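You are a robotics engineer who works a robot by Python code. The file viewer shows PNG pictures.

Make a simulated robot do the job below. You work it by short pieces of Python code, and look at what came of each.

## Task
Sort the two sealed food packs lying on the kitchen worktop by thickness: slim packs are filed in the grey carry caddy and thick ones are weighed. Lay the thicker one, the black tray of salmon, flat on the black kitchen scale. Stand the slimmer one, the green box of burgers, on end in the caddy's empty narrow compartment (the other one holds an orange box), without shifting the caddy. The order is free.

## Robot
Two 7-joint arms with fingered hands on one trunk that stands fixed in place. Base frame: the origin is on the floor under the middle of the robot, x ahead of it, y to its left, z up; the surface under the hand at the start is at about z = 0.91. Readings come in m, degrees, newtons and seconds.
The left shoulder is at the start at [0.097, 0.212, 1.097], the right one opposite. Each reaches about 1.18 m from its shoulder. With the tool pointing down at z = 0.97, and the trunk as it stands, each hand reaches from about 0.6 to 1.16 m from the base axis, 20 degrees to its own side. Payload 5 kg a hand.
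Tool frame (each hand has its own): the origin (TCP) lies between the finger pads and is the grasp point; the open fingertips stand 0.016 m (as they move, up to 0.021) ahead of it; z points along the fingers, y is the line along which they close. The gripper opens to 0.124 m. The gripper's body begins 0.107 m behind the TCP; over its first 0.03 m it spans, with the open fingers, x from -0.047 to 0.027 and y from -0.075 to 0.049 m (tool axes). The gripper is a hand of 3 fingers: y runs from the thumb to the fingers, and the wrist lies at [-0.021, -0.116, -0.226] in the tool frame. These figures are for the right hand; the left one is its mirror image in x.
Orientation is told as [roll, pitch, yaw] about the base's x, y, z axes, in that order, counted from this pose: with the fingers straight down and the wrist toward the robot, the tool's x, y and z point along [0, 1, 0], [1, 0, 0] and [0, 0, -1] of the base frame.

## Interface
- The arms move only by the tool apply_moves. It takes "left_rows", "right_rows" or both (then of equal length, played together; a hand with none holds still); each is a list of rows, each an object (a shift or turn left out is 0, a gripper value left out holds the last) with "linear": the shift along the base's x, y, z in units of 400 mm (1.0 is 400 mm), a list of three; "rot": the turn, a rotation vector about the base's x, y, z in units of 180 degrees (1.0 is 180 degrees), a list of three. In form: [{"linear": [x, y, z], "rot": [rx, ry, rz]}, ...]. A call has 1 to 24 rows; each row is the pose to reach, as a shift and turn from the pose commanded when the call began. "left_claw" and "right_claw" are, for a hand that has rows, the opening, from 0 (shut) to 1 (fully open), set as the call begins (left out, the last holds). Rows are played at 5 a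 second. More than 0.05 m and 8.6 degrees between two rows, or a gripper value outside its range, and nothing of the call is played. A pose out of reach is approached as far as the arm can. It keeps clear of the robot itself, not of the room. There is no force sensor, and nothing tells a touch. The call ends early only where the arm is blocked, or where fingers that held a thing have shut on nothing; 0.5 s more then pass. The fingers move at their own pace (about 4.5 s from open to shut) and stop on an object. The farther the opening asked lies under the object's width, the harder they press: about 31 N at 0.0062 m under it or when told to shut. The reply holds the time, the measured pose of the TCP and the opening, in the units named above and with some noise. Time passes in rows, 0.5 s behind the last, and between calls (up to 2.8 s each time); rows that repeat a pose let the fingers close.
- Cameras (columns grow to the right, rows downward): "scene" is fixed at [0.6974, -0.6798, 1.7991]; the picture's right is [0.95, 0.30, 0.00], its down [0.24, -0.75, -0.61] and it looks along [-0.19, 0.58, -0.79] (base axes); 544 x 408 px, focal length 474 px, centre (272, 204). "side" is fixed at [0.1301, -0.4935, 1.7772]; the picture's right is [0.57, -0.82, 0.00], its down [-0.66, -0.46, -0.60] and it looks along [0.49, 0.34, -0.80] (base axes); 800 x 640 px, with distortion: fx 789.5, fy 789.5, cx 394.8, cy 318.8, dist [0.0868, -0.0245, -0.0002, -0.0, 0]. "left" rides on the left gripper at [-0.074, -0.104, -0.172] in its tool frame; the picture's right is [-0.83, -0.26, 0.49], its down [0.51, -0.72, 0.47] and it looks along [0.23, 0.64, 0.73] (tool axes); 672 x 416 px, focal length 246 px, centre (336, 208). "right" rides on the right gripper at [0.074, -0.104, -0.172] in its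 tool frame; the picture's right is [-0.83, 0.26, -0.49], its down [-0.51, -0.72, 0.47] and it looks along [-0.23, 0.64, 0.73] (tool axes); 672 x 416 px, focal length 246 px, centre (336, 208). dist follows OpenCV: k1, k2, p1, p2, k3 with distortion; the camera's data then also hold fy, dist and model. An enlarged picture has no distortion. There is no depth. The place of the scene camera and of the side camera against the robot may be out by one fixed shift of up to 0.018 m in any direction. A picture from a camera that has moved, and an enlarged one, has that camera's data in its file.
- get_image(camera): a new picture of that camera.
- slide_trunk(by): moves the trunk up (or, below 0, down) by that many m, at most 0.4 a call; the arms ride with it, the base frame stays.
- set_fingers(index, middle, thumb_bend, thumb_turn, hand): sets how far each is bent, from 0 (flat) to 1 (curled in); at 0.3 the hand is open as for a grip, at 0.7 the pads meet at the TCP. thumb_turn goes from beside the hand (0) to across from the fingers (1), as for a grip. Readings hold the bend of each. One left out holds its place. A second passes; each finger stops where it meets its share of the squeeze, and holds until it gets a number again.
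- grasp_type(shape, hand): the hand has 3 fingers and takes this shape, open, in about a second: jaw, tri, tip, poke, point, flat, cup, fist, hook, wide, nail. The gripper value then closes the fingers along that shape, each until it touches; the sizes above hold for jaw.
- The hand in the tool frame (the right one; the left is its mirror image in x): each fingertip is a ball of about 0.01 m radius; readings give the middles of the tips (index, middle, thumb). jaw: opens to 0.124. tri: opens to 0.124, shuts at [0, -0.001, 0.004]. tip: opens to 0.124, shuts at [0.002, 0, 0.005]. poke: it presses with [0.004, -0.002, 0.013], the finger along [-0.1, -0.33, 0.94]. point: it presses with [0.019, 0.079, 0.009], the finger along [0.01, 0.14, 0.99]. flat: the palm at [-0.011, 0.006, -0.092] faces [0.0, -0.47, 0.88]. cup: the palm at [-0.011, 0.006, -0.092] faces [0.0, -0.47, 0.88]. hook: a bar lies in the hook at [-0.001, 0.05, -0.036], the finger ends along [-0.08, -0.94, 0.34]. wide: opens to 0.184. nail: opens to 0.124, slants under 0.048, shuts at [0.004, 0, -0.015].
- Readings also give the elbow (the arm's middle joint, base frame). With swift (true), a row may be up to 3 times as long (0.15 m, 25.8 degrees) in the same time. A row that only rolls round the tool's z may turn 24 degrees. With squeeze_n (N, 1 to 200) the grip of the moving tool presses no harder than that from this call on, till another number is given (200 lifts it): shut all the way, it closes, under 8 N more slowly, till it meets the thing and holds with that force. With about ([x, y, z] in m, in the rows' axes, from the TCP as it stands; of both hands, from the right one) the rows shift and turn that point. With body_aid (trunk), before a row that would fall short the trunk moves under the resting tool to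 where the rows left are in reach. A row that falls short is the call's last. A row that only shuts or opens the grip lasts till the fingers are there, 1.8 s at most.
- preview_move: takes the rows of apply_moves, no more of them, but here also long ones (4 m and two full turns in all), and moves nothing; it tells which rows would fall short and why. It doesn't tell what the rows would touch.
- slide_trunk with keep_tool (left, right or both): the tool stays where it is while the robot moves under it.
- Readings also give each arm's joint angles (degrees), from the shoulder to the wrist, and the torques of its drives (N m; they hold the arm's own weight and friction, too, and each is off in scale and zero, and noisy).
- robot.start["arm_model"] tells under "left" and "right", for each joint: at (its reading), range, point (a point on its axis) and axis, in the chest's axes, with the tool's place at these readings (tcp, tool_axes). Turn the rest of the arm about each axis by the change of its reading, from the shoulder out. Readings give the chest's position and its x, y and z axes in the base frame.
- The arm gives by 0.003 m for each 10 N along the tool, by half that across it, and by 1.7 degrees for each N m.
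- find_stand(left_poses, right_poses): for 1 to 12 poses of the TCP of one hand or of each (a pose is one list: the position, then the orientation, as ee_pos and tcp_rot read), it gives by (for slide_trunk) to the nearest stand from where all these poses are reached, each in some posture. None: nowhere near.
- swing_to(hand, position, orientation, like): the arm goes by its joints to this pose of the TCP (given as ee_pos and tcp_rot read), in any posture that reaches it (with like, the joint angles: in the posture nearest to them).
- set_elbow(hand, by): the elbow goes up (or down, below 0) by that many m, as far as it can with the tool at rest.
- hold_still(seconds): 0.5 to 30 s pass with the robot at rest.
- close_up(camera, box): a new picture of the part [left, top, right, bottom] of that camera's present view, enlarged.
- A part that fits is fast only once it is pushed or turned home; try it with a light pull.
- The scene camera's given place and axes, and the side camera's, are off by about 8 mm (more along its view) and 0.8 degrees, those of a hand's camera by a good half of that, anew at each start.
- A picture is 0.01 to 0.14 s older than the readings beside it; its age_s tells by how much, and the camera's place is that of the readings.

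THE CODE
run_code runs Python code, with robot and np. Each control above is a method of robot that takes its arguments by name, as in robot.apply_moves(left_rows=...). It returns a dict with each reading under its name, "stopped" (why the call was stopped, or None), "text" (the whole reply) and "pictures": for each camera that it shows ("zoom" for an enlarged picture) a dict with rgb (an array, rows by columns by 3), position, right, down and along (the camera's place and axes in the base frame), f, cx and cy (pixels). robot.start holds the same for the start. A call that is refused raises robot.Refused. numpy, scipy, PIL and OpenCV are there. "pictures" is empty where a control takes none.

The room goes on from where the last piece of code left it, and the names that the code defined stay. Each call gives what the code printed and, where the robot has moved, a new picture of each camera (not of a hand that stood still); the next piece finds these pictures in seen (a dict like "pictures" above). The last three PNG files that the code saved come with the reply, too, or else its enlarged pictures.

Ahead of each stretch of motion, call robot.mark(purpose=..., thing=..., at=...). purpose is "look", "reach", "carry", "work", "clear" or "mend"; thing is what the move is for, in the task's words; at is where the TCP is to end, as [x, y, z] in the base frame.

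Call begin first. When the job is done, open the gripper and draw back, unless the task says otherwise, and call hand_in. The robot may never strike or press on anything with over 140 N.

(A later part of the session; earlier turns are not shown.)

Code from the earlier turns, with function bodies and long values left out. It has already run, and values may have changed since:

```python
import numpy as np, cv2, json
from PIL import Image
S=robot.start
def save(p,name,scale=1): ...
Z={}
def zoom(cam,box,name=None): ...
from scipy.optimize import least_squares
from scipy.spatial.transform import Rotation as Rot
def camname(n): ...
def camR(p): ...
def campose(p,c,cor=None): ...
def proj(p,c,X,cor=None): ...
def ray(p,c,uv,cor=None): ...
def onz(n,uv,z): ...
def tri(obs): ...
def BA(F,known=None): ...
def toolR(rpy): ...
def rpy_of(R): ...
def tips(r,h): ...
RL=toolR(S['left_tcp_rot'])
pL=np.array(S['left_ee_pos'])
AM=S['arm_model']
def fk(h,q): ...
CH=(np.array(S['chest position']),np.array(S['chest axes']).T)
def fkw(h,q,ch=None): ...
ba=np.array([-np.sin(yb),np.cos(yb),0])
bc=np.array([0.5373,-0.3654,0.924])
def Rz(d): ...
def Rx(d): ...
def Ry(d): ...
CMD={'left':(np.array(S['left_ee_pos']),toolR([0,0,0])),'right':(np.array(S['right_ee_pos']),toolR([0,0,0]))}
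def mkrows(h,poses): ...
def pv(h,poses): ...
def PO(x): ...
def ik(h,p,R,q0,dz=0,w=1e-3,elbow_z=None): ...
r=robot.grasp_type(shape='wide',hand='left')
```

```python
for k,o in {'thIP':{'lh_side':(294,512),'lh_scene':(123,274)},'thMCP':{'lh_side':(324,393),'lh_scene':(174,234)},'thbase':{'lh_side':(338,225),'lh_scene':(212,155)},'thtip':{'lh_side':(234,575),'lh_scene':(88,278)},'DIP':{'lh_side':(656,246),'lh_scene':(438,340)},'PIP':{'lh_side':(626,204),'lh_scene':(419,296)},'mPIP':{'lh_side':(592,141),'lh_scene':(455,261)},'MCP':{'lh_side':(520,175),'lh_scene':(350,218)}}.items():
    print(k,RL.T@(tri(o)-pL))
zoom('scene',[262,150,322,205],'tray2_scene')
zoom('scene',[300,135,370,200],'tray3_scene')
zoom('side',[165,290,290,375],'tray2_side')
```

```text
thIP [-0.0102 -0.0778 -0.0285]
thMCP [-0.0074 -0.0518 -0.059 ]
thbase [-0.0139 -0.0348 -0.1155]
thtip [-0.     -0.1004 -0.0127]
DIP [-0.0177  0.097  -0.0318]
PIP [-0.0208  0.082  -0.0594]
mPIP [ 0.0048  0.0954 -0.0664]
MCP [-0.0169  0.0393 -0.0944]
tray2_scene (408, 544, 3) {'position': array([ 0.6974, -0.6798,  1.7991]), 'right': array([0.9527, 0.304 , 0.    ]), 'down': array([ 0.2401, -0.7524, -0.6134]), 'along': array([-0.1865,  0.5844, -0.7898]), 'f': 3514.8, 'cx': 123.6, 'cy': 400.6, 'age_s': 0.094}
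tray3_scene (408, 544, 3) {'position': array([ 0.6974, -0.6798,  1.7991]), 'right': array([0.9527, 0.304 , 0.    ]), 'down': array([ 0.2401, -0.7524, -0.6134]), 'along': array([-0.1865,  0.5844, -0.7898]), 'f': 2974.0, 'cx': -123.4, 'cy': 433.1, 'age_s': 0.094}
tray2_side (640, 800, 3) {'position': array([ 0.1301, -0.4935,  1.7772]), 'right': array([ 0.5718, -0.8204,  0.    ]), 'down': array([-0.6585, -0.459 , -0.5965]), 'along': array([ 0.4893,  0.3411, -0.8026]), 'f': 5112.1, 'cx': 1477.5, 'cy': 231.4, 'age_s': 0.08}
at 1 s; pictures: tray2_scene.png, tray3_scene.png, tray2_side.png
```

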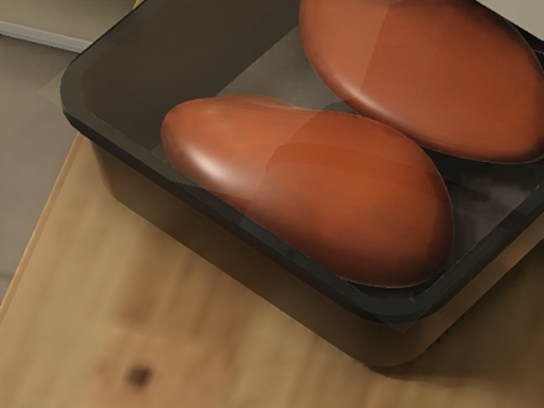

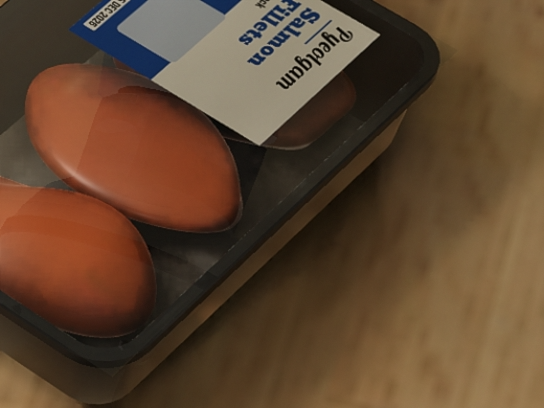

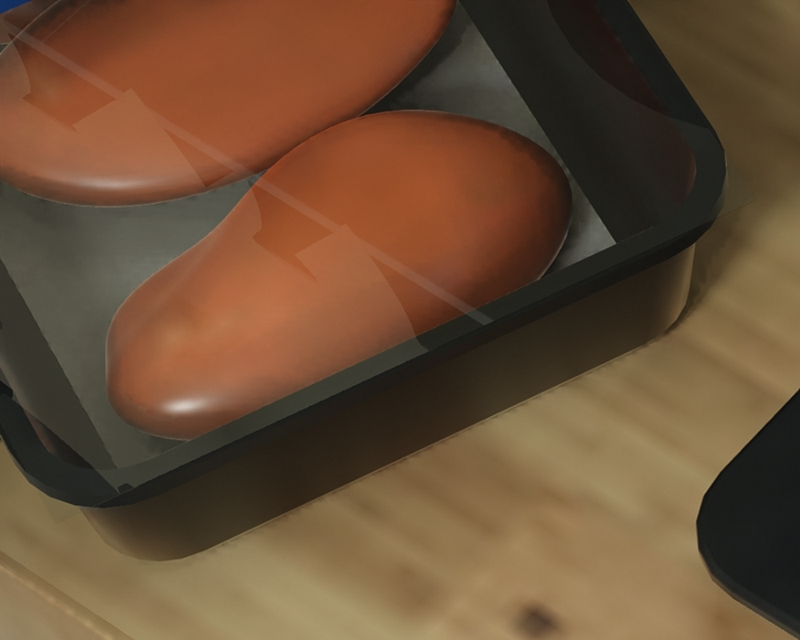

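```python
# tray outline fit
pts=[onz('tray_side',uv,0.953) for uv in [(110,222),(180,355),(280,540)]]+[onz('tray_scene',uv,0.953) for uv in [(270,55),(180,127),(90,202)]]
pts2=[onz('tray_side',uv,0.953) for uv in [(468,72),(570,222),(668,368)]]+[onz('tray_left',uv,0.953) for uv in [(90,68),(440,61)]]
for a in (-22.5,-23,-23.5,-24):
    u=Rz(a)@[1,0,0];print(a,np.array(pts)@u,np.array(pts2)@u)
v=Rz(-23.2)@[0,1,0]
print([onz('tray_side',uv,0.953)@v for uv in [(140,166),(400,60),(350,562),(645,418)]],[onz('tray_scene',uv,0.953)@v for uv in [(310,54),(450,133),(95,236),(235,329)]])
for pitch in (-4,-6,-8,-10):
    print(pitch,robot.find_stand(left_poses=[[0.524,0.0995,0.935,0,pitch,-23.2],[0.54,0.08,0.975,0,pitch,-21],[0.622,-0.138,0.952,0,pitch,0]])['text'])
for dz in (0.2,0.27):
  for pitch in (-5,-8):
    print('dz',dz,'pitch',pitch);q=np.array(S['left_joint angles'])
    for x in ([0.524,0.1,0.98,0,pitch,-23.3],[0.524,0.1,0.935,0,pitch,-23.3],[0.622,-0.138,0.98,0,pitch,0]):
        q,e,er,pts=ik('left',*PO(x),q,dz);print('  ',q.round(0),round(e,4),round(er,1),pts[3].round(3),pts[5].round(3))
# what the trunk would give if it stays bowed the same: same poses lowered / raised
for dz in (-0.2,0.2,0.27):
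    print(dz);pv('left',[PO([0.56,0.09,1.05-dz,0,-4,-15]),PO([0.524,0.1,0.98-dz,0,-7,-23.3]),PO([0.524,0.1,0.935-dz,0,-7,-23.3])])
```

```text
-22.5 [0.3876 0.3857 0.3842 0.3867 0.384  0.3832] [0.5359 0.535  0.5338 0.5367 0.5332]
-23 [0.3842 0.3831 0.3823 0.3834 0.3815 0.3813] [0.5325 0.5324 0.5319 0.5333 0.5314]
-23.5 [0.3809 0.3803 0.3805 0.38   0.3789 0.3795] [0.5292 0.5299 0.5301 0.5299 0.5296]
-24 [0.3775 0.3776 0.3786 0.3766 0.3762 0.3776] [0.5258 0.5273 0.5282 0.5265 0.5278]
[np.float64(0.4065312778692763), np.float64(0.4065899592092725), np.float64(0.1930475617002701), np.float64(0.19561895875462587)] [np.float64(0.4057713208927154), np.float64(0.4062399165725897), np.float64(0.19500796549923427), np.float64(0.1945711722284217)]
-4 by: -0.2
-6 by: -0.2
-8 by: -0.2
-10 by: 0.2
dz 0.2 pitch -5
   [ 123.   59. -106.  144.   35.  -65.   75.] 0.0168 2.0 [0.373 0.603 1.277] [0.432 0.172 1.193]
   [ 123.   57. -115.  144.   24.  -64.   82.] 0.0049 0.5 [0.38  0.597 1.271] [0.415 0.173 1.148]
   [ 122.   17. -100.  120.   41.  -94.  106.] 0.0 0.0 [0.563 0.315 1.261] [ 0.487 -0.117  1.195]
dz 0.2 pitch -8
   [ 128.   59. -113.  144.   30.  -61.   79.] 0.023 2.6 [0.374 0.603 1.295] [0.43  0.177 1.185]
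   [ 130.   56. -124.  144.   18.  -61.   89.] 0.0102 0.9 [0.392 0.59  1.301] [0.411 0.178 1.139]
   [ 127.   15. -106.  121.   40.  -92.  112.] 0.0 0.0 [0.567 0.303 1.297] [ 0.476 -0.117  1.187]
dz 0.27 pitch -5
   [ 91.  60. -84. 143.  23. -70.  67.] 0.0 0.0 [0.323 0.607 1.218] [0.408 0.173 1.194]
   [ 88.  59. -87. 140.  17. -66.  68.] 0.0 0.0 [0.315 0.603 1.199] [0.408 0.173 1.149]
   [  92.   17.  -81.  118.   18. -102.   85.] 0.0 0.0 [0.49  0.319 1.116] [ 0.487 -0.117  1.194]
dz 0.27 pitch -8
   [ 91.  61. -86. 144.  18. -68.  69.] 0.0004 0.0 [0.316 0.611 1.22 ] [0.399 0.177 1.187]
   [ 87.  60. -88. 141.  12. -65.  70.] 0.0 0.0 [0.309 0.607 1.2  ] [0.398 0.177 1.142]
   [  92.   17.  -82.  118.   14. -103.   85.] 0.0 0.0 [0.486 0.32  1.11 ] [ 0.476 -0.117  1.187]
-0.2
every row is in reach
left fingertips at the last pose, as now bent (base frame): [[0.608, 0.054, 1.165], [0.617, 0.077, 1.162], [0.426, 0.14, 1.141]]
0.2
left hand would fall short: row 1, 2, 3 (row 1: joint 4 at its end (1 is at the shoulder); short by 0.034 m and 2.0 degrees; the last pose is in reach with the trunk moved by 0.05 m; with body_aid the robot looks for a place from which the rows are in reach)
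left fingertips at the last pose, as now bent (base frame): [[0.608, 0.054, 0.765], [0.617, 0.077, 0.762], [0.426, 0.14, 0.741]]
0.27
every row is in reach
left fingertips at the last pose, as now bent (base frame): [[0.608, 0.054, 0.695], [0.617, 0.077, 0.692], [0.426, 0.14, 0.671]]
at 1 s; pictures: scene, side
```

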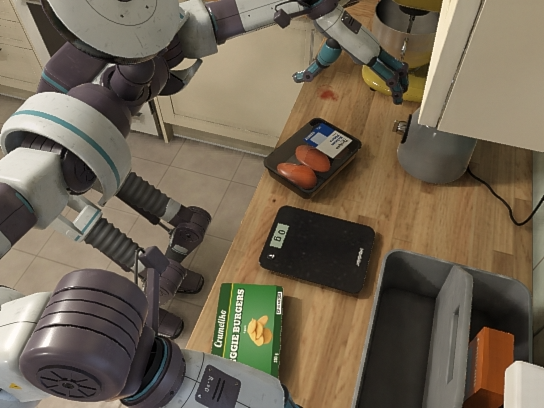

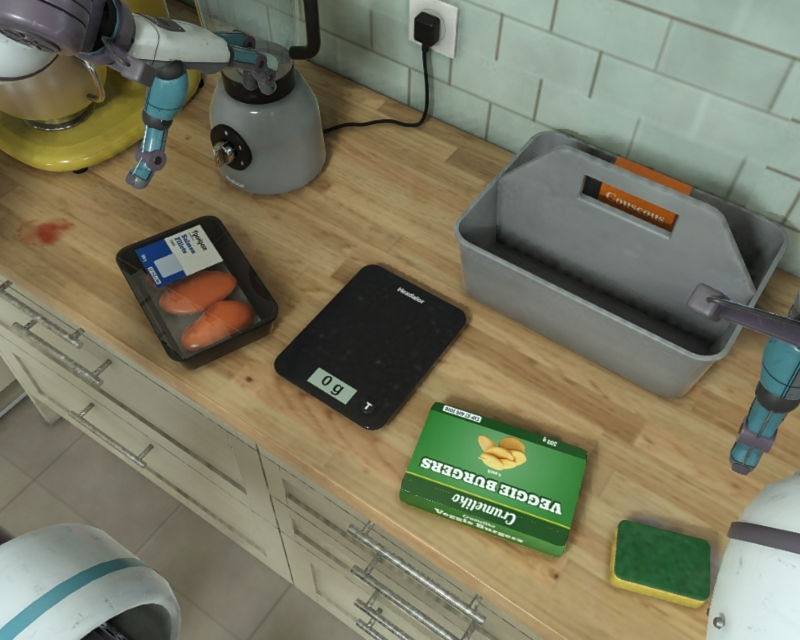

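```python
robot.mark(purpose='reach',thing='black tray of salmon',at=[0.524,0.10,0.935])
r=robot.slide_trunk(by=0.24,keep_tool='both');print(r['text'])
```

```text
time_s: 5.2
left_ee_pos: [0.5974, 0.0784, 1.1601]
left_tcp_rot: [0.0, 0.2, 0.1]
left_opening: 0.1836
left_shape: wide
left_bend: [0.14, 0.16, 0.0, 1.0]
left_fingertips: [[-0.0092, 0.1012, -0.0186], [0.0163, 0.1016, -0.0182], [0.0001, -0.1033, -0.0206]]
left_joint angles: [98.1, 45.2, -75.7, 129.0, 55.2, -94.3, 78.5]
left_joint torques: [34.13, 2.26, 19.04, -2.66, -1.05, 0.1, 0.08]
left_elbow: [0.3927, 0.5273, 1.3066]
right_ee_pos: [0.6141, -0.5622, 1.1834]
right_tcp_rot: [0.0, 0.1, 0.0]
right_opening: 0.1239
right_shape: jaw
right_bend: [0.3, 0.3, 0.3, 0.97]
right_fingertips: [[0.0083, 0.0708, 0.0047], [-0.0161, 0.0718, 0.0054], [-0.0006, -0.071, 0.0024]]
right_joint angles: [30.2, 78.8, 2.2, 108.2, 73.3, -74.7, 18.0]
right_joint torques: [16.72, 34.32, 15.74, 0.73, 0.01, 1.11, 0.3]
right_elbow: [0.0934, -0.6838, 1.2626]
trunk travel left (down, up): [-0.526, 0.037]
chest position: [0.0139, 0.0002, 1.3471]
chest axes: [[0.9652, 0.0, -0.2616], [0.0, 1.0, 0.0], [0.2616, 0.0, 0.9652]]
at 5 s; pictures: scene, side
```

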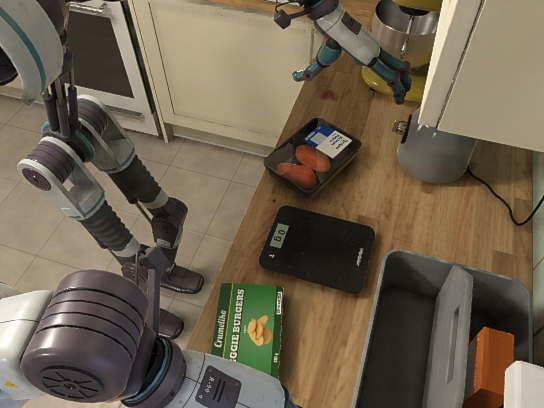

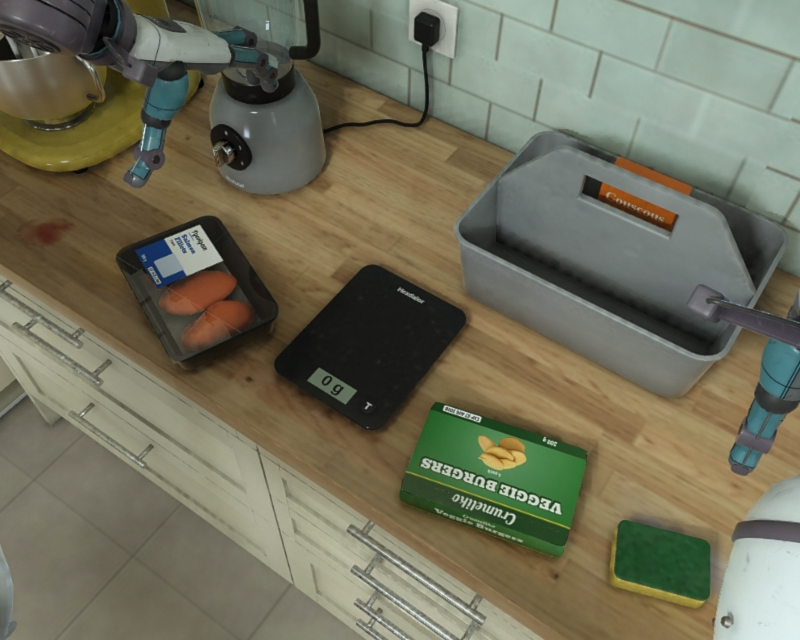

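```python
from scipy.interpolate import PchipInterpolator
LAST=r
CH=(np.array(r['chest position']),np.array(r['chest axes']).T)
def sync(h,r): CMD[h]=(np.array(r[h+'_ee_pos']),toolR(r[h+'_tcp_rot']))
sync('left',r);sync('right',r)
def path(h,wps,step=0.035,ang=6.0,n=None,ease=0.6,start=None):
    p0,Rs=start or CMD[h]
    P_=[p0]+[np.array(w[0]) for w in wps];V=[np.zeros(3)]+[Rot.from_matrix(w[1]@Rs.T).as_rotvec() for w in wps]
    d=[max(np.linalg.norm(P_[i+1]-P_[i])/step,np.degrees(np.linalg.norm(V[i+1]-V[i]))/ang,0.3) for i in range(len(wps))]
    s=np.concatenate([[0],np.cumsum(d)])
    f=PchipInterpolator(s,np.hstack([P_,V]))
    n=n or int(np.ceil(s[-1]*(1+0.5*ease)))
    t=np.arange(1,n+1)/n;t=(1-ease)*t+ease*(3*t*t-2*t**3)
    return [(x[:3],Rot.from_rotvec(x[3:]).as_matrix()@Rs) for x in f(t*s[-1])]
def brief(r,h):
    print('stopped:',r['stopped'],'t',r['time_s'])
    for k in ('ee_pos','tcp_rot','opening','bend','fingertips','joint angles','joint torques','elbow'): print(' ',k,r[h+'_'+k])
def go(h,poses,**kw):
    global LAST
    r=robot.apply_moves(**{h+'_rows':mkrows(h,poses)},**kw);LAST=r
    if r['stopped']: print(r['text']);sync(h,r)
    else: CMD[h]=(np.array(poses[-1][0]),poses[-1][1])
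    brief(r,h);print('  aimed',poses[-1][0],rpy_of(poses[-1][1]))
    return r
tu=Rz(-23.5)@[1,0,0];tv=Rz(-23.5)@[0,1,0];ez=np.array([0,0,1.])
tc=0.4549*tu+0.3028*tv;print(tc)
Rg=toolR([0,6,-23.5])
pg=0.4385*tu+0.301*tv+0.932*ez
ps=path('left',[(pg+0.016*tu+0.07*ez,Rg),(pg+0.011*tu+0.012*ez,Rg),(pg,Rg)],ease=0.8)
for p,R in ps: print(p,rpy_of(R))
x=pv('left',ps)
Rp=toolR([0,6,0])
pv('left',[(pg,Rg),(pg+0.06*ez,Rg),(np.array([0.618,-0.14,0.99]),Rp),(np.array([0.618,-0.14,0.947]),Rp)])
if 'every row' in x['text']:
    robot.mark(purpose='reach',thing='black tray of salmon',at=[float(a) for a in pg])
    r=go('left',ps)
    zoom('side',[80,170,320,380],'t_side');zoom('scene',[245,90,385,210],'t_scene')
```

```text
[0.5379 0.0963 0.    ]
[0.5917 0.0799 1.1509] [ 0.112   0.8001 -2.3634]
[0.5814 0.0825 1.1333] [ 0.248   1.8885 -6.7893]
[0.5689 0.0857 1.1089] [  0.2998   3.2149 -12.1477]
[0.5564 0.089  1.0797] [  0.2318   4.4938 -17.3244]
[0.5459 0.0919 1.0478] [  0.1018   5.4636 -21.2862]
[0.5388 0.0941 1.0155] [  0.0099   5.9525 -23.3032]
[0.5354 0.0954 0.9841] [  0.    6.  -23.5]
[0.5339 0.0961 0.9565] [  0.    6.  -23.5]
[0.5298 0.0978 0.9394] [  0.    6.  -23.5]
[0.5222 0.1012 0.932 ] [  0.    6.  -23.5]
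every row is in reach
left fingertips at the last pose, as now bent (base frame): [[0.611, 0.052, 0.942], [0.622, 0.075, 0.941], [0.429, 0.142, 0.964]]
every row is in reach
left fingertips at the last pose, as now bent (base frame): [[0.719, -0.149, 0.957], [0.72, -0.124, 0.956], [0.516, -0.14, 0.979]]
stopped: None t 7.6
  ee_pos [0.5271, 0.0999, 0.9432]
  tcp_rot [0.2, 1.3, -23.4]
  opening 0.1839
  bend [0.11, 0.1, 0.0, 1.0]
  fingertips [[-0.0084, 0.1055, -0.023], [0.0162, 0.1126, -0.0261], [0.0001, -0.1033, -0.0206]]
  joint angles [78.1, 55.3, -85.7, 132.5, 35.9, -67.5, 60.8]
  joint torques [11.25, 9.25, 3.25, 1.99, 4.28, -2.16, -0.27]
  elbow [0.3035, 0.5856, 1.2067]
  aimed [0.5222 0.1012 0.932 ] [  0.    6.  -23.5]
t_side (640, 800, 3) {'position': array([ 0.1301, -0.4935,  1.7772]), 'right': array([ 0.5718, -0.8204,  0.    ]), 'down': array([-0.6585, -0.459 , -0.5965]), 'along': array([ 0.4893,  0.3411, -0.8026]), 'f': 2413.4, 'cx': 988.7, 'cy': 453.0, 'age_s': 0.055}
t_scene (408, 544, 3) {'position': array([ 0.6974, -0.6798,  1.7991]), 'right': array([0.9527, 0.304 , 0.    ]), 'down': array([ 0.2401, -0.7524, -0.6134]), 'along': array([-0.1865,  0.5844, -0.7898]), 'f': 1610.9, 'cx': 125.8, 'cy': 387.6, 'age_s': 0.094}
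at 9 s; pictures: scene, left, side, t_side.png, t_scene.png
```

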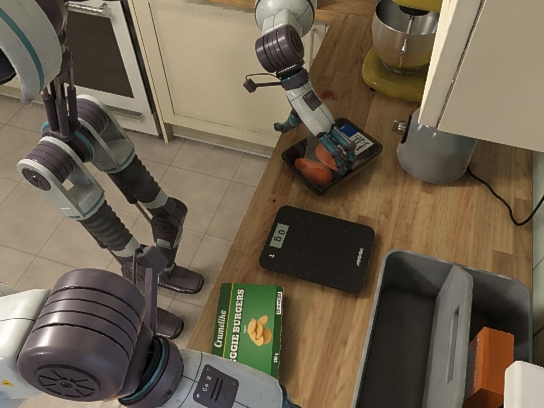

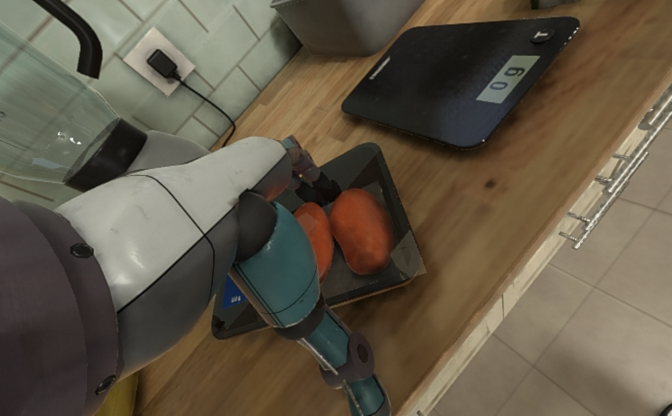

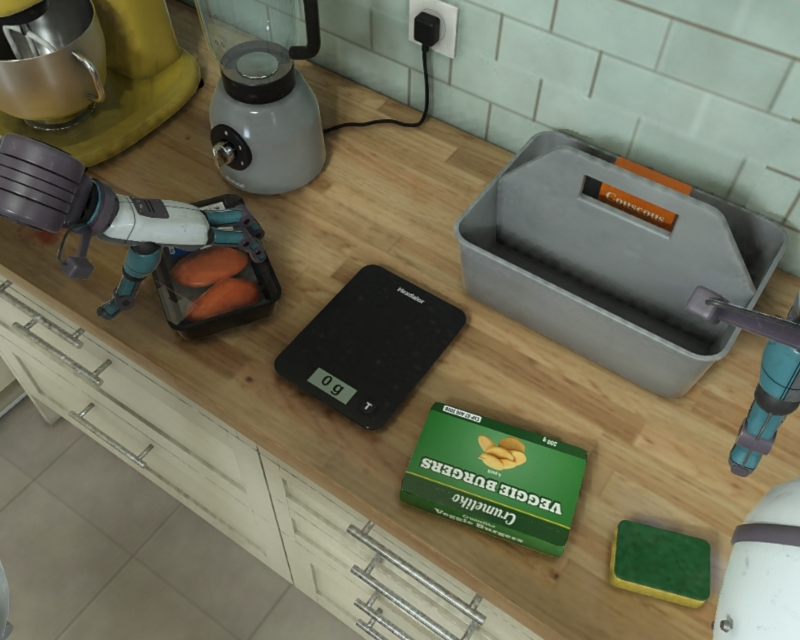

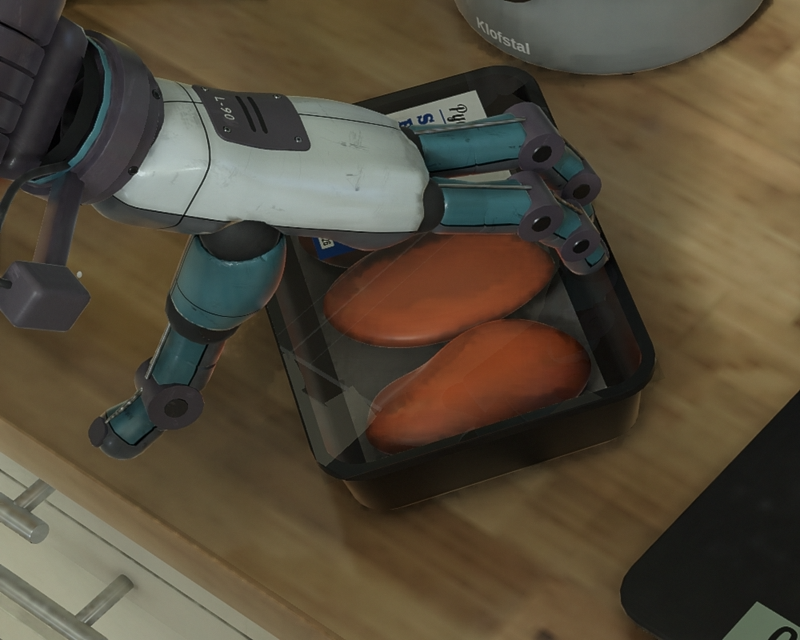

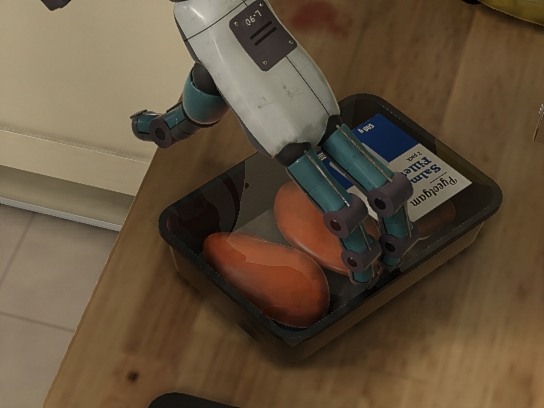

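```python
near=[onz('t_side',uv,0.953) for uv in [(268,315),(320,460)]]+[onz('t_scene',uv,0.953) for uv in [(167,207),(255,153),(345,98)]]
far=[onz('t_side',uv,0.953) for uv in [(532,78),(552,120),(610,243),(652,342)]]
for a in (-27,-28,-29,-30,-31):
    u=Rz(a)@[1,0,0];print(a,np.array(near)@u,np.array(far)@u)
    v=Rz(a)@[0,1,0];print('   v',np.array([onz('t_side',uv,0.953)@v for uv in [(358,103),(495,66),(365,472),(630,382)]]),np.array([onz('t_scene',uv,0.953)@v for uv in [(380,98),(495,180)]]))
print(tri({'t_side':(475,90),'t_scene':(472,182)}))
T=tips(r,'left');print(T,proj(Z['t_side'],'side',T),proj(Z['t_scene'],'scene',T))
a=np.asarray(S['pictures']['side']['rgb']).astype(float);b=np.asarray(seen['side']['rgb']).astype(float)
Image.fromarray(((a+b)/2).astype(np.uint8)).resize((1400,1120),Image.LANCZOS).save('blend.png')
```

```text
-27 [0.3963 0.3906 0.3827 0.3903 0.3987] [0.5531 0.551  0.5451 0.5389]
   v [0.4729 0.4663 0.2658 0.2587] [0.4754 0.4674]
-28 [0.3898 0.3857 0.3777 0.3838 0.3906] [0.5451 0.5436 0.5391 0.534 ]
   v [0.4812 0.4757 0.2729 0.2678] [0.4826 0.4766]
-29 [0.3833 0.3806 0.3726 0.3773 0.3825] [0.537  0.536  0.533  0.5289]
   v [0.4892 0.4849 0.2798 0.2767] [0.4896 0.4856]
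-30 [0.3766 0.3754 0.3673 0.3706 0.3742] [0.5288 0.5283 0.5267 0.5237]
   v [0.4971 0.494  0.2867 0.2856] [0.4965 0.4945]
-31 [0.3697 0.3701 0.362  0.3637 0.3658] [0.5203 0.5204 0.5203 0.5184]
   v [0.5049 0.5029 0.2934 0.2944] [0.5033 0.5032]
[0.6695 0.1593 0.9623]
[[0.621  0.05   0.9638]
 [0.6374 0.0697 0.9668]
 [0.4328 0.1408 0.9661]] [[585.5731 253.0757]
 [574.9126 207.0109]
 [120.975  432.4737]] [[369.6359 275.9964]
 [400.5028 257.6704]
 [144.0867 123.8836]]
at 9 s; pictures: blend.png
```

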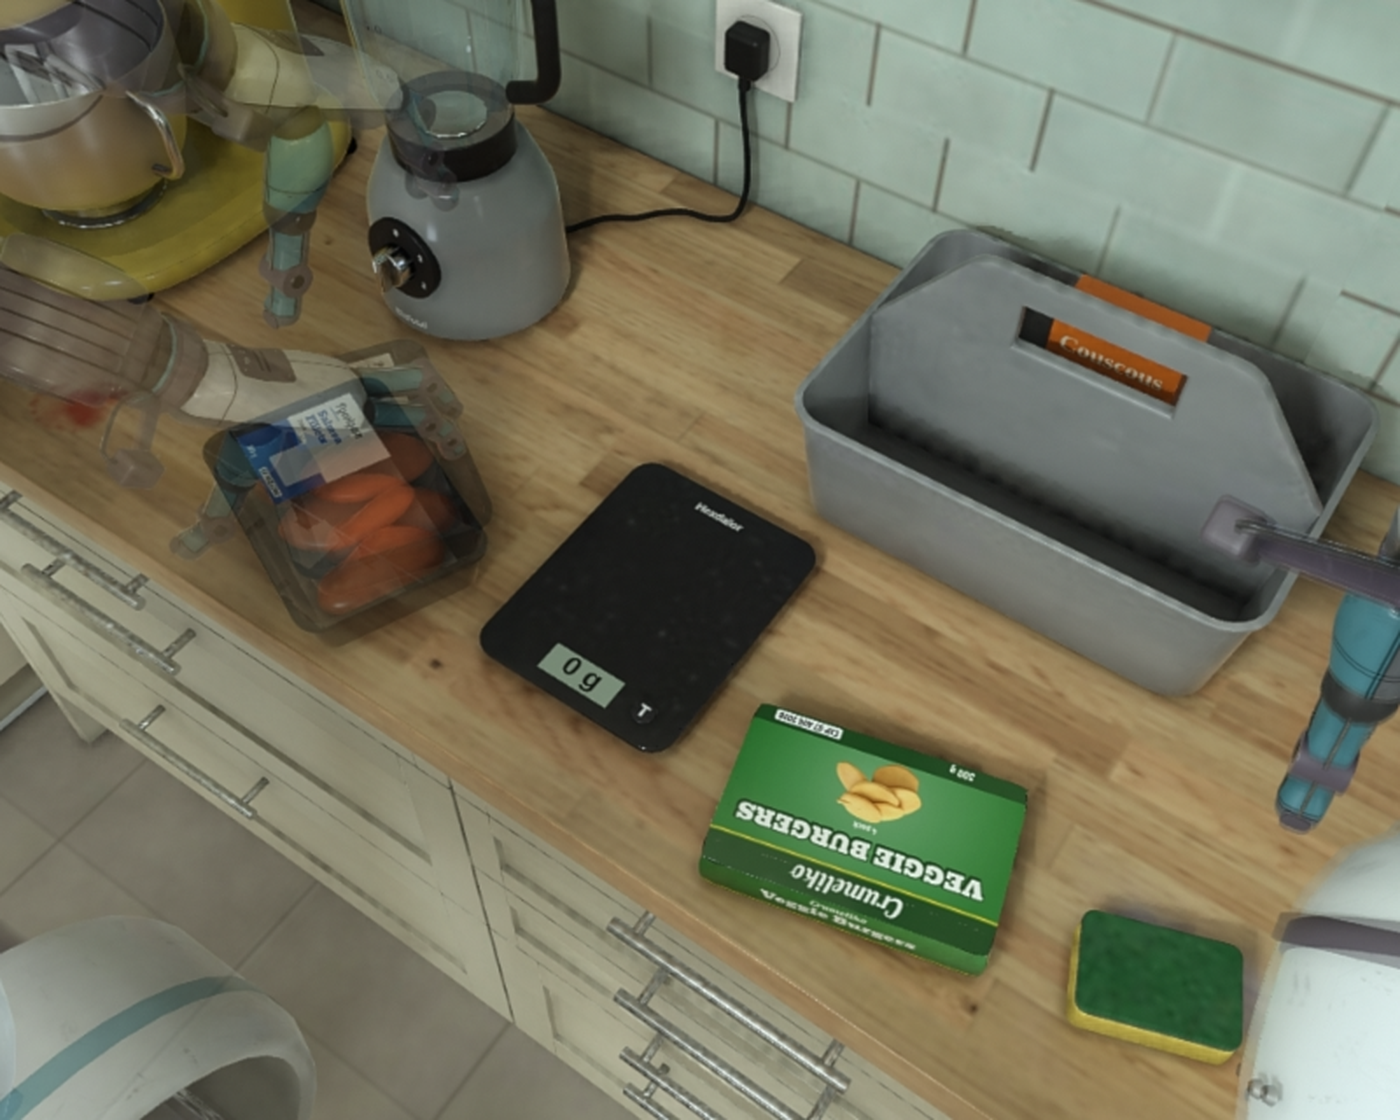

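```python
tu=Rz(-30.5)@[1,0,0];tv=Rz(-30.5)@[0,1,0]
Rg=toolR([0,6,-30.5])
ph=0.443*tu+0.394*tv+0.962*ez
p0=CMD['left'][0]
robot.mark(purpose='mend',thing='black tray of salmon',at=[float(a) for a in ph])
ps=path('left',[(p0+[0.002,0,0.03],CMD['left'][1]),((p0+ph)/2*[1,1,0]+0.972*ez,toolR([0,6,-27])),(ph,Rg)],step=0.02)
r=go('left',ps)
zoom('side',[110,160,330,350],'t_side');zoom('scene',[265,90,405,205],'t_scene')
```

```text
stopped: None t 10.7
  ee_pos [0.5809, 0.1137, 0.9649]
  tcp_rot [0.0, 6.0, -30.7]
  opening 0.1839
  bend [0.15, 0.16, 0.0, 1.0]
  fingertips [[-0.0085, 0.1007, -0.0191], [0.0157, 0.101, -0.0186], [0.0001, -0.1033, -0.0206]]
  joint angles [84.5, 54.3, -85.3, 123.5, 52.3, -63.1, 44.2]
  joint torques [30.58, 6.05, 20.26, 1.63, -0.26, 0.81, 0.18]
  elbow [0.3256, 0.5775, 1.2385]
  aimed [0.5817 0.1146 0.962 ] [ -0.    6.  -30.5]
t_side (640, 800, 3) {'position': array([ 0.1301, -0.4935,  1.7772]), 'right': array([ 0.5718, -0.8204,  0.    ]), 'down': array([-0.6585, -0.459 , -0.5965]), 'along': array([ 0.4893,  0.3411, -0.8026]), 'f': 2668.8, 'cx': 985.2, 'cy': 534.5, 'age_s': 0.094}
t_scene (408, 544, 3) {'position': array([ 0.6974, -0.6798,  1.7991]), 'right': array([0.9527, 0.304 , 0.    ]), 'down': array([ 0.2401, -0.7524, -0.6134]), 'along': array([-0.1865,  0.5844, -0.7898]), 'f': 1681.0, 'cx': 48.5, 'cy': 404.5, 'age_s': 0.109}
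at 11 s; pictures: scene, left, side, t_side.png, t_scene.png
```

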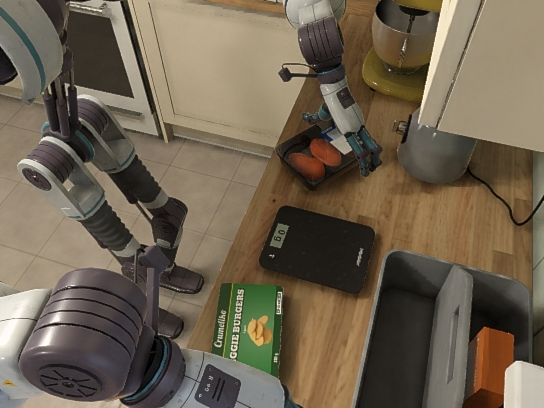

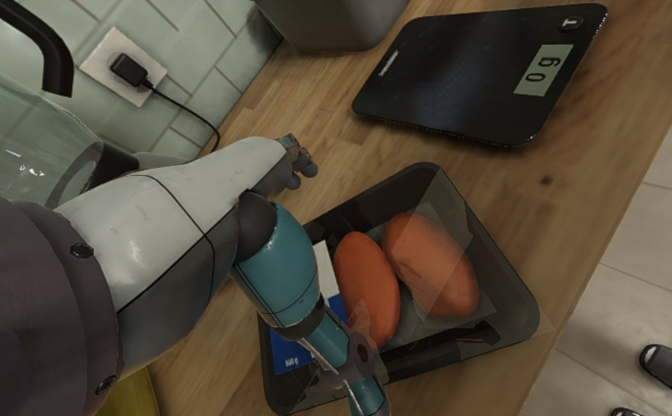

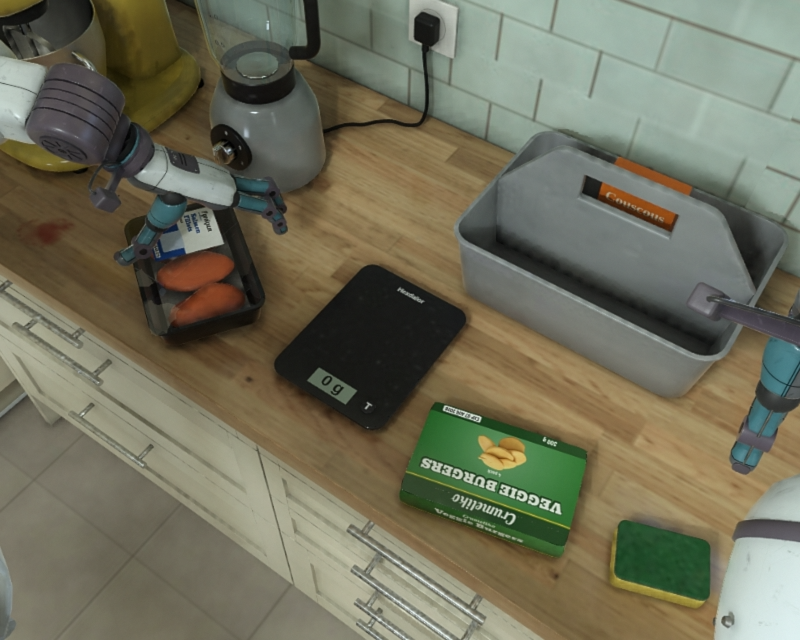

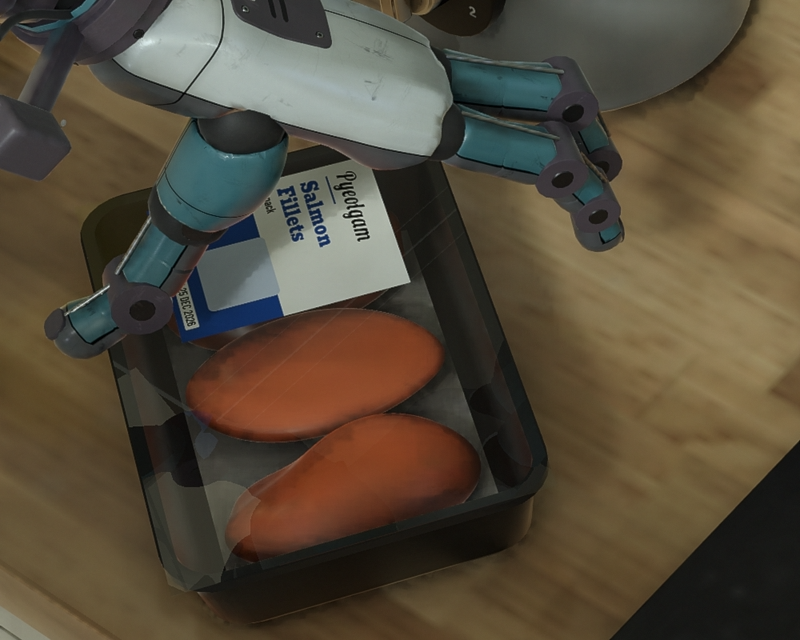

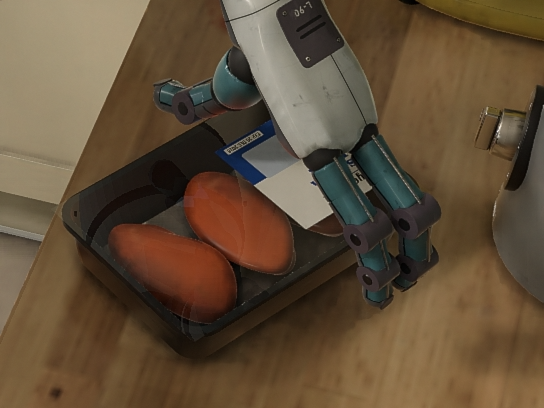

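```python
Z['c_left']=seen['left']
print('label',tri({'t_side':(410,282),'t_scene':(305,229)}),tri({'t_side':(182,341),'t_scene':(216,152)}))
near=[onz('t_side',uv,0.953) for uv in [(81,245),(125,415),(164,565)]]+[onz('t_scene',uv,0.953) for uv in [(72,196),(200,125)]]
far=[onz('t_side',uv,0.953) for uv in [(443,165),(496,315),(546,455)]]+[onz('c_left',uv,0.953) for uv in [(303,226),(412,165)]]
for a in (-32,-33,-34,-35):
    u=Rz(a)@[1,0,0];print(a,np.array(near)@u,np.array(far)@u)
    v=Rz(a)@[0,1,0];print('   v',np.array([onz('t_side',uv,0.953)@v for uv in [(112,198),(315,145),(215,582),(520,487)]]),np.array([onz('t_scene',uv,0.953)@v for uv in [(70,228),(175,325)]]))
print(tips(r,'left'))
```

```text
label [0.6096 0.1108 0.9538] [0.5339 0.1648 0.9524]
-32 [0.339  0.3361 0.3339 0.3337 0.3389] [0.4894 0.4853 0.4821 0.4849 0.4811]
   v [0.5117 0.5095 0.2997 0.2988] [0.2976 0.2943]
-33 [0.3304 0.3292 0.3283 0.3281 0.3313] [0.481  0.4785 0.4766 0.4773 0.4756]
   v [0.5178 0.5171 0.3058 0.3069] [0.3037 0.3023]
-34 [0.3217 0.3222 0.3227 0.3224 0.3236] [0.4725 0.4715 0.471  0.4695 0.47  ]
   v [0.5238 0.5246 0.3117 0.315 ] [0.3098 0.3103]
-35 [0.3129 0.3151 0.3169 0.3166 0.3158] [0.4638 0.4644 0.4652 0.4615 0.4642]
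   v [0.5297 0.532  0.3176 0.3229] [0.3158 0.3181]
[[0.6644 0.0542 0.9734]
 [0.677  0.0749 0.9728]
 [0.4945 0.1651 0.9962]]
at 11 s; pictures: none, as the robot has not moved
```

```python
sync('left',r)
tu=Rz(-34)@[1,0,0];tv=Rz(-34)@[0,1,0]
Rg=toolR([0,6,-33.8])
pg=0.3795*tu+0.4165*tv+0.931*ez
robot.mark(purpose='reach',thing='black tray of salmon',at=[float(a) for a in pg])
ps=path('left',[(pg+0.013*tu+0.006*ez,Rg),(pg,Rg)],step=0.018)
r=go('left',ps)
zoom('side',[100,170,320,360],'t_side');zoom('scene',[255,90,395,205],'t_scene')
```

```text
stopped: None t 11.9
  ee_pos [0.5474, 0.1342, 0.9311]
  tcp_rot [0.1, 5.8, -33.4]
  opening 0.1839
  bend [0.14, 0.16, 0.0, 1.0]
  fingertips [[-0.0092, 0.1012, -0.02], [0.0157, 0.101, -0.0186], [0.0001, -0.1033, -0.0206]]
  joint angles [80.6, 58.0, -86.6, 126.3, 48.7, -59.3, 42.3]
  joint torques [27.81, 7.56, 17.6, 3.07, -0.2, 0.54, 0.06]
  elbow [0.2931, 0.5964, 1.2256]
  aimed [0.5475 0.1331 0.931 ] [ -0.    6.  -33.8]
t_side (640, 800, 3) {'position': array([ 0.1301, -0.4935,  1.7772]), 'right': array([ 0.5718, -0.8204,  0.    ]), 'down': array([-0.6585, -0.459 , -0.5965]), 'along': array([ 0.4893,  0.3411, -0.8026]), 'f': 2667.7, 'cx': 1018.1, 'cy': 500.8, 'age_s': 0.076}
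t_scene (408, 544, 3) {'position': array([ 0.6974, -0.6798,  1.7991]), 'right': array([0.9527, 0.304 , 0.    ]), 'down': array([ 0.2401, -0.7524, -0.6134]), 'along': array([-0.1865,  0.5844, -0.7898]), 'f': 1681.0, 'cx': 84.0, 'cy': 404.5, 'age_s': 0.09}
at 12 s; pictures: scene, left, side, t_side.png, t_scene.png
```

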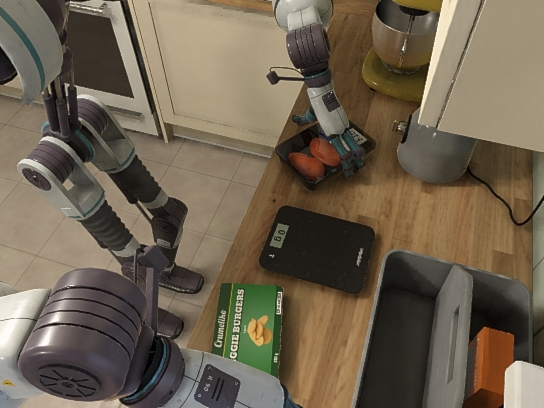

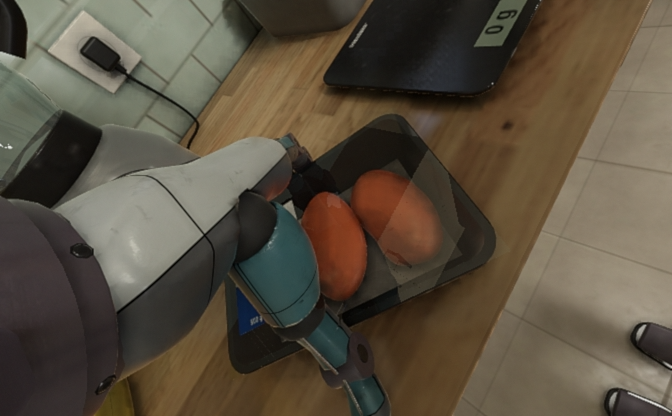

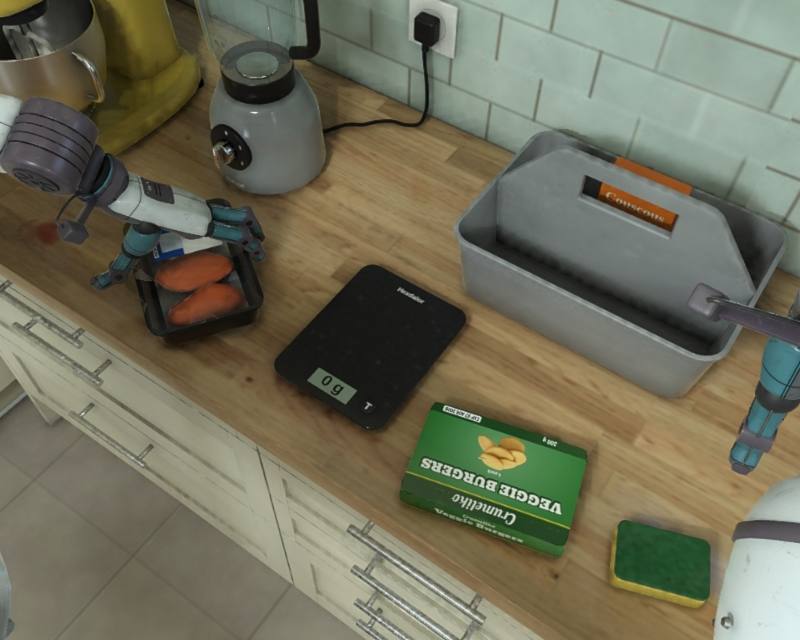

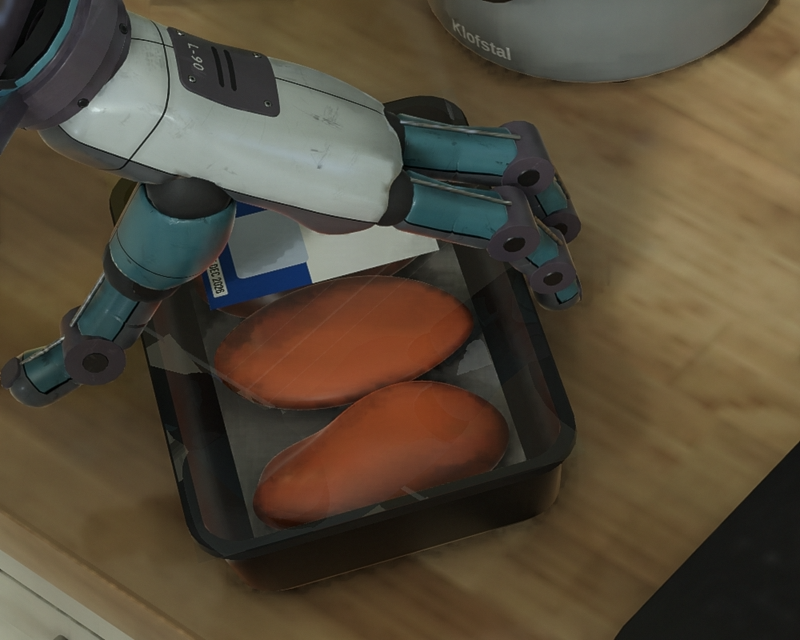

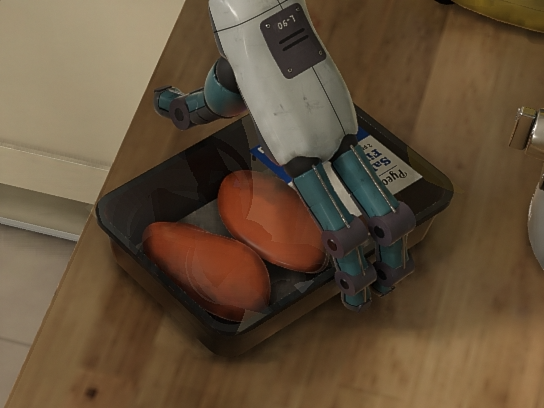

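```python
r=robot.set_fingers(thumb_bend=0.55,hand='left');brief(r,'left')
zoom('side',[100,170,320,360],'t_side');zoom('scene',[255,90,395,205],'t_scene')
```

```text
stopped: None t 13.1
  ee_pos [0.5458, 0.1325, 0.9323]
  tcp_rot [0.1, 6.9, -33.4]
  opening 0.1649
  bend [0.08, 0.13, 0.16, 1.0]
  fingertips [[-0.0105, 0.1095, -0.0259], [0.0156, 0.1069, -0.0212], [0.0218, -0.0658, -0.0004]]
  joint angles [81.1, 57.6, -86.6, 126.0, 49.9, -60.3, 42.1]
  joint torques [27.14, 7.74, 16.62, 1.18, -0.8, 0.68, 0.01]
  elbow [0.2978, 0.5963, 1.2242]
t_side (640, 800, 3) {'position': array([ 0.1301, -0.4935,  1.7772]), 'right': array([ 0.5718, -0.8204,  0.    ]), 'down': array([-0.6585, -0.459 , -0.5965]), 'along': array([ 0.4893,  0.3411, -0.8026]), 'f': 2667.7, 'cx': 1018.1, 'cy': 500.8, 'age_s': 0.075}
t_scene (408, 544, 3) {'position': array([ 0.6974, -0.6798,  1.7991]), 'right': array([0.9527, 0.304 , 0.    ]), 'down': array([ 0.2401, -0.7524, -0.6134]), 'along': array([-0.1865,  0.5844, -0.7898]), 'f': 1681.0, 'cx': 84.0, 'cy': 404.5, 'age_s': 0.089}
at 13 s; pictures: scene, left, side, t_side.png, t_scene.png
```

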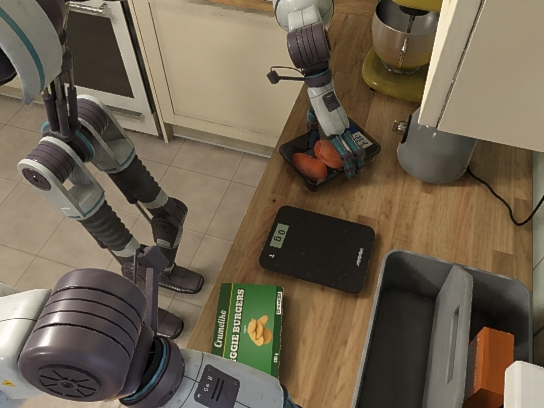

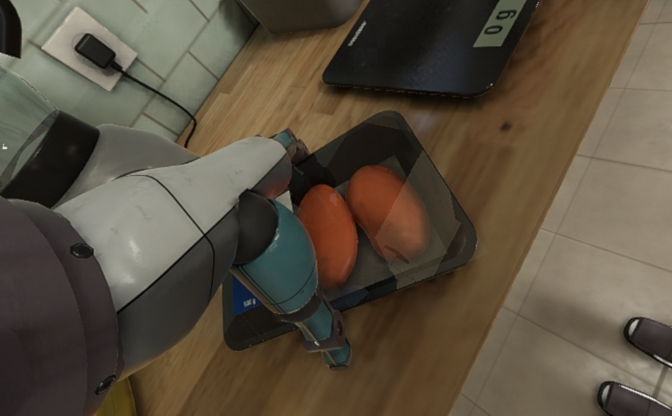

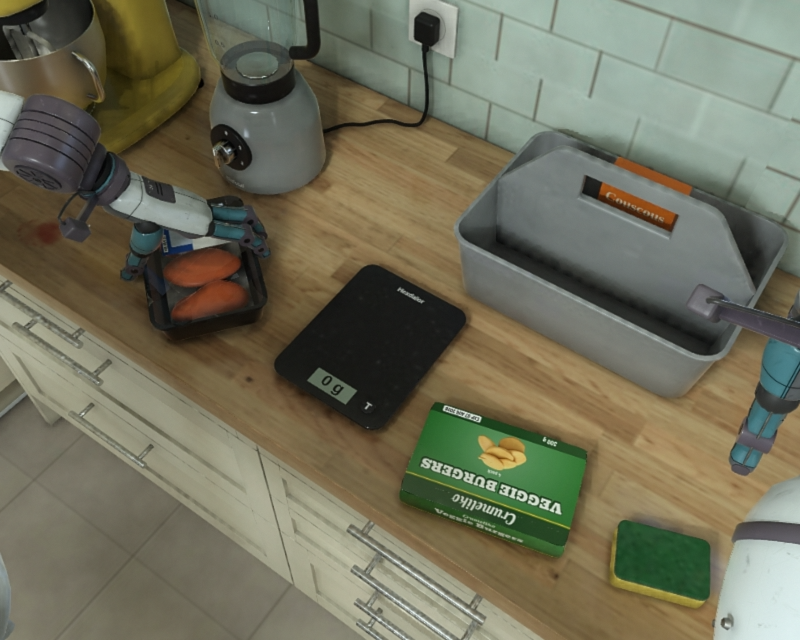

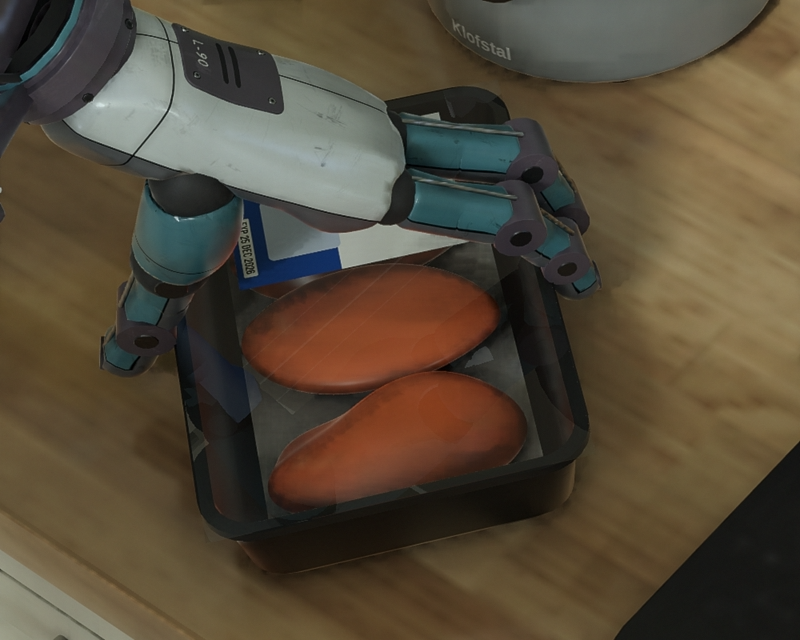

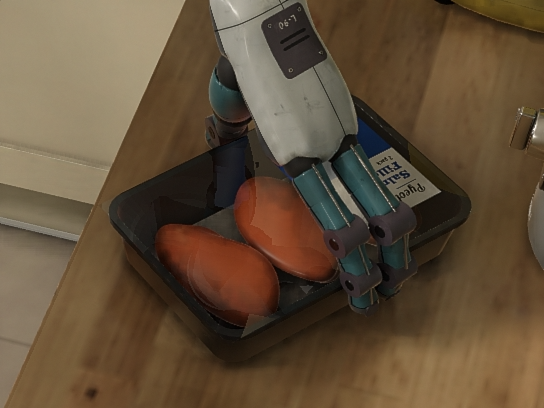

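```python
robot.mark(purpose='carry',thing='black tray of salmon',at=[0.61,-0.14,0.948])
p0,Rg=CMD['left']
ps=[(p0+dz*ez,Rg) for dz in (0.003,0.009,0.017,0.026,0.034,0.038)]
r=go('left',ps)
zoom('side',[90,150,320,350],'t_side');zoom('scene',[255,80,400,200],'t_scene')
```

```text
stopped: None t 14.8
  ee_pos [0.547, 0.1334, 0.9681]
  tcp_rot [0.1, 6.0, -33.5]
  opening 0.1245
  bend [0.14, 0.17, 0.33, 1.0]
  fingertips [[-0.0076, 0.0997, -0.0188], [0.0171, 0.1005, -0.0167], [0.023, -0.0333, 0.0042]]
  joint angles [84.2, 58.6, -85.5, 128.0, 53.1, -61.9, 41.8]
  joint torques [27.34, 6.42, 18.45, 2.68, -0.23, 0.78, 0.13]
  elbow [0.2947, 0.6027, 1.2417]
  aimed [0.5475 0.1331 0.969 ] [ -0.    6.  -33.8]
t_side (640, 800, 3) {'position': array([ 0.1301, -0.4935,  1.7772]), 'right': array([ 0.5718, -0.8204,  0.    ]), 'down': array([-0.6585, -0.459 , -0.5965]), 'along': array([ 0.4893,  0.3411, -0.8026]), 'f': 2536.7, 'cx': 1003.2, 'cy': 539.7, 'age_s': 0.106}
t_scene (408, 544, 3) {'position': array([ 0.6974, -0.6798,  1.7991]), 'right': array([0.9527, 0.304 , 0.    ]), 'down': array([ 0.2401, -0.7524, -0.6134]), 'along': array([-0.1865,  0.5844, -0.7898]), 'f': 1610.9, 'cx': 83.3, 'cy': 421.6, 'age_s': 0.053}
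at 15 s; pictures: scene, left, side, t_side.png, t_scene.png
```

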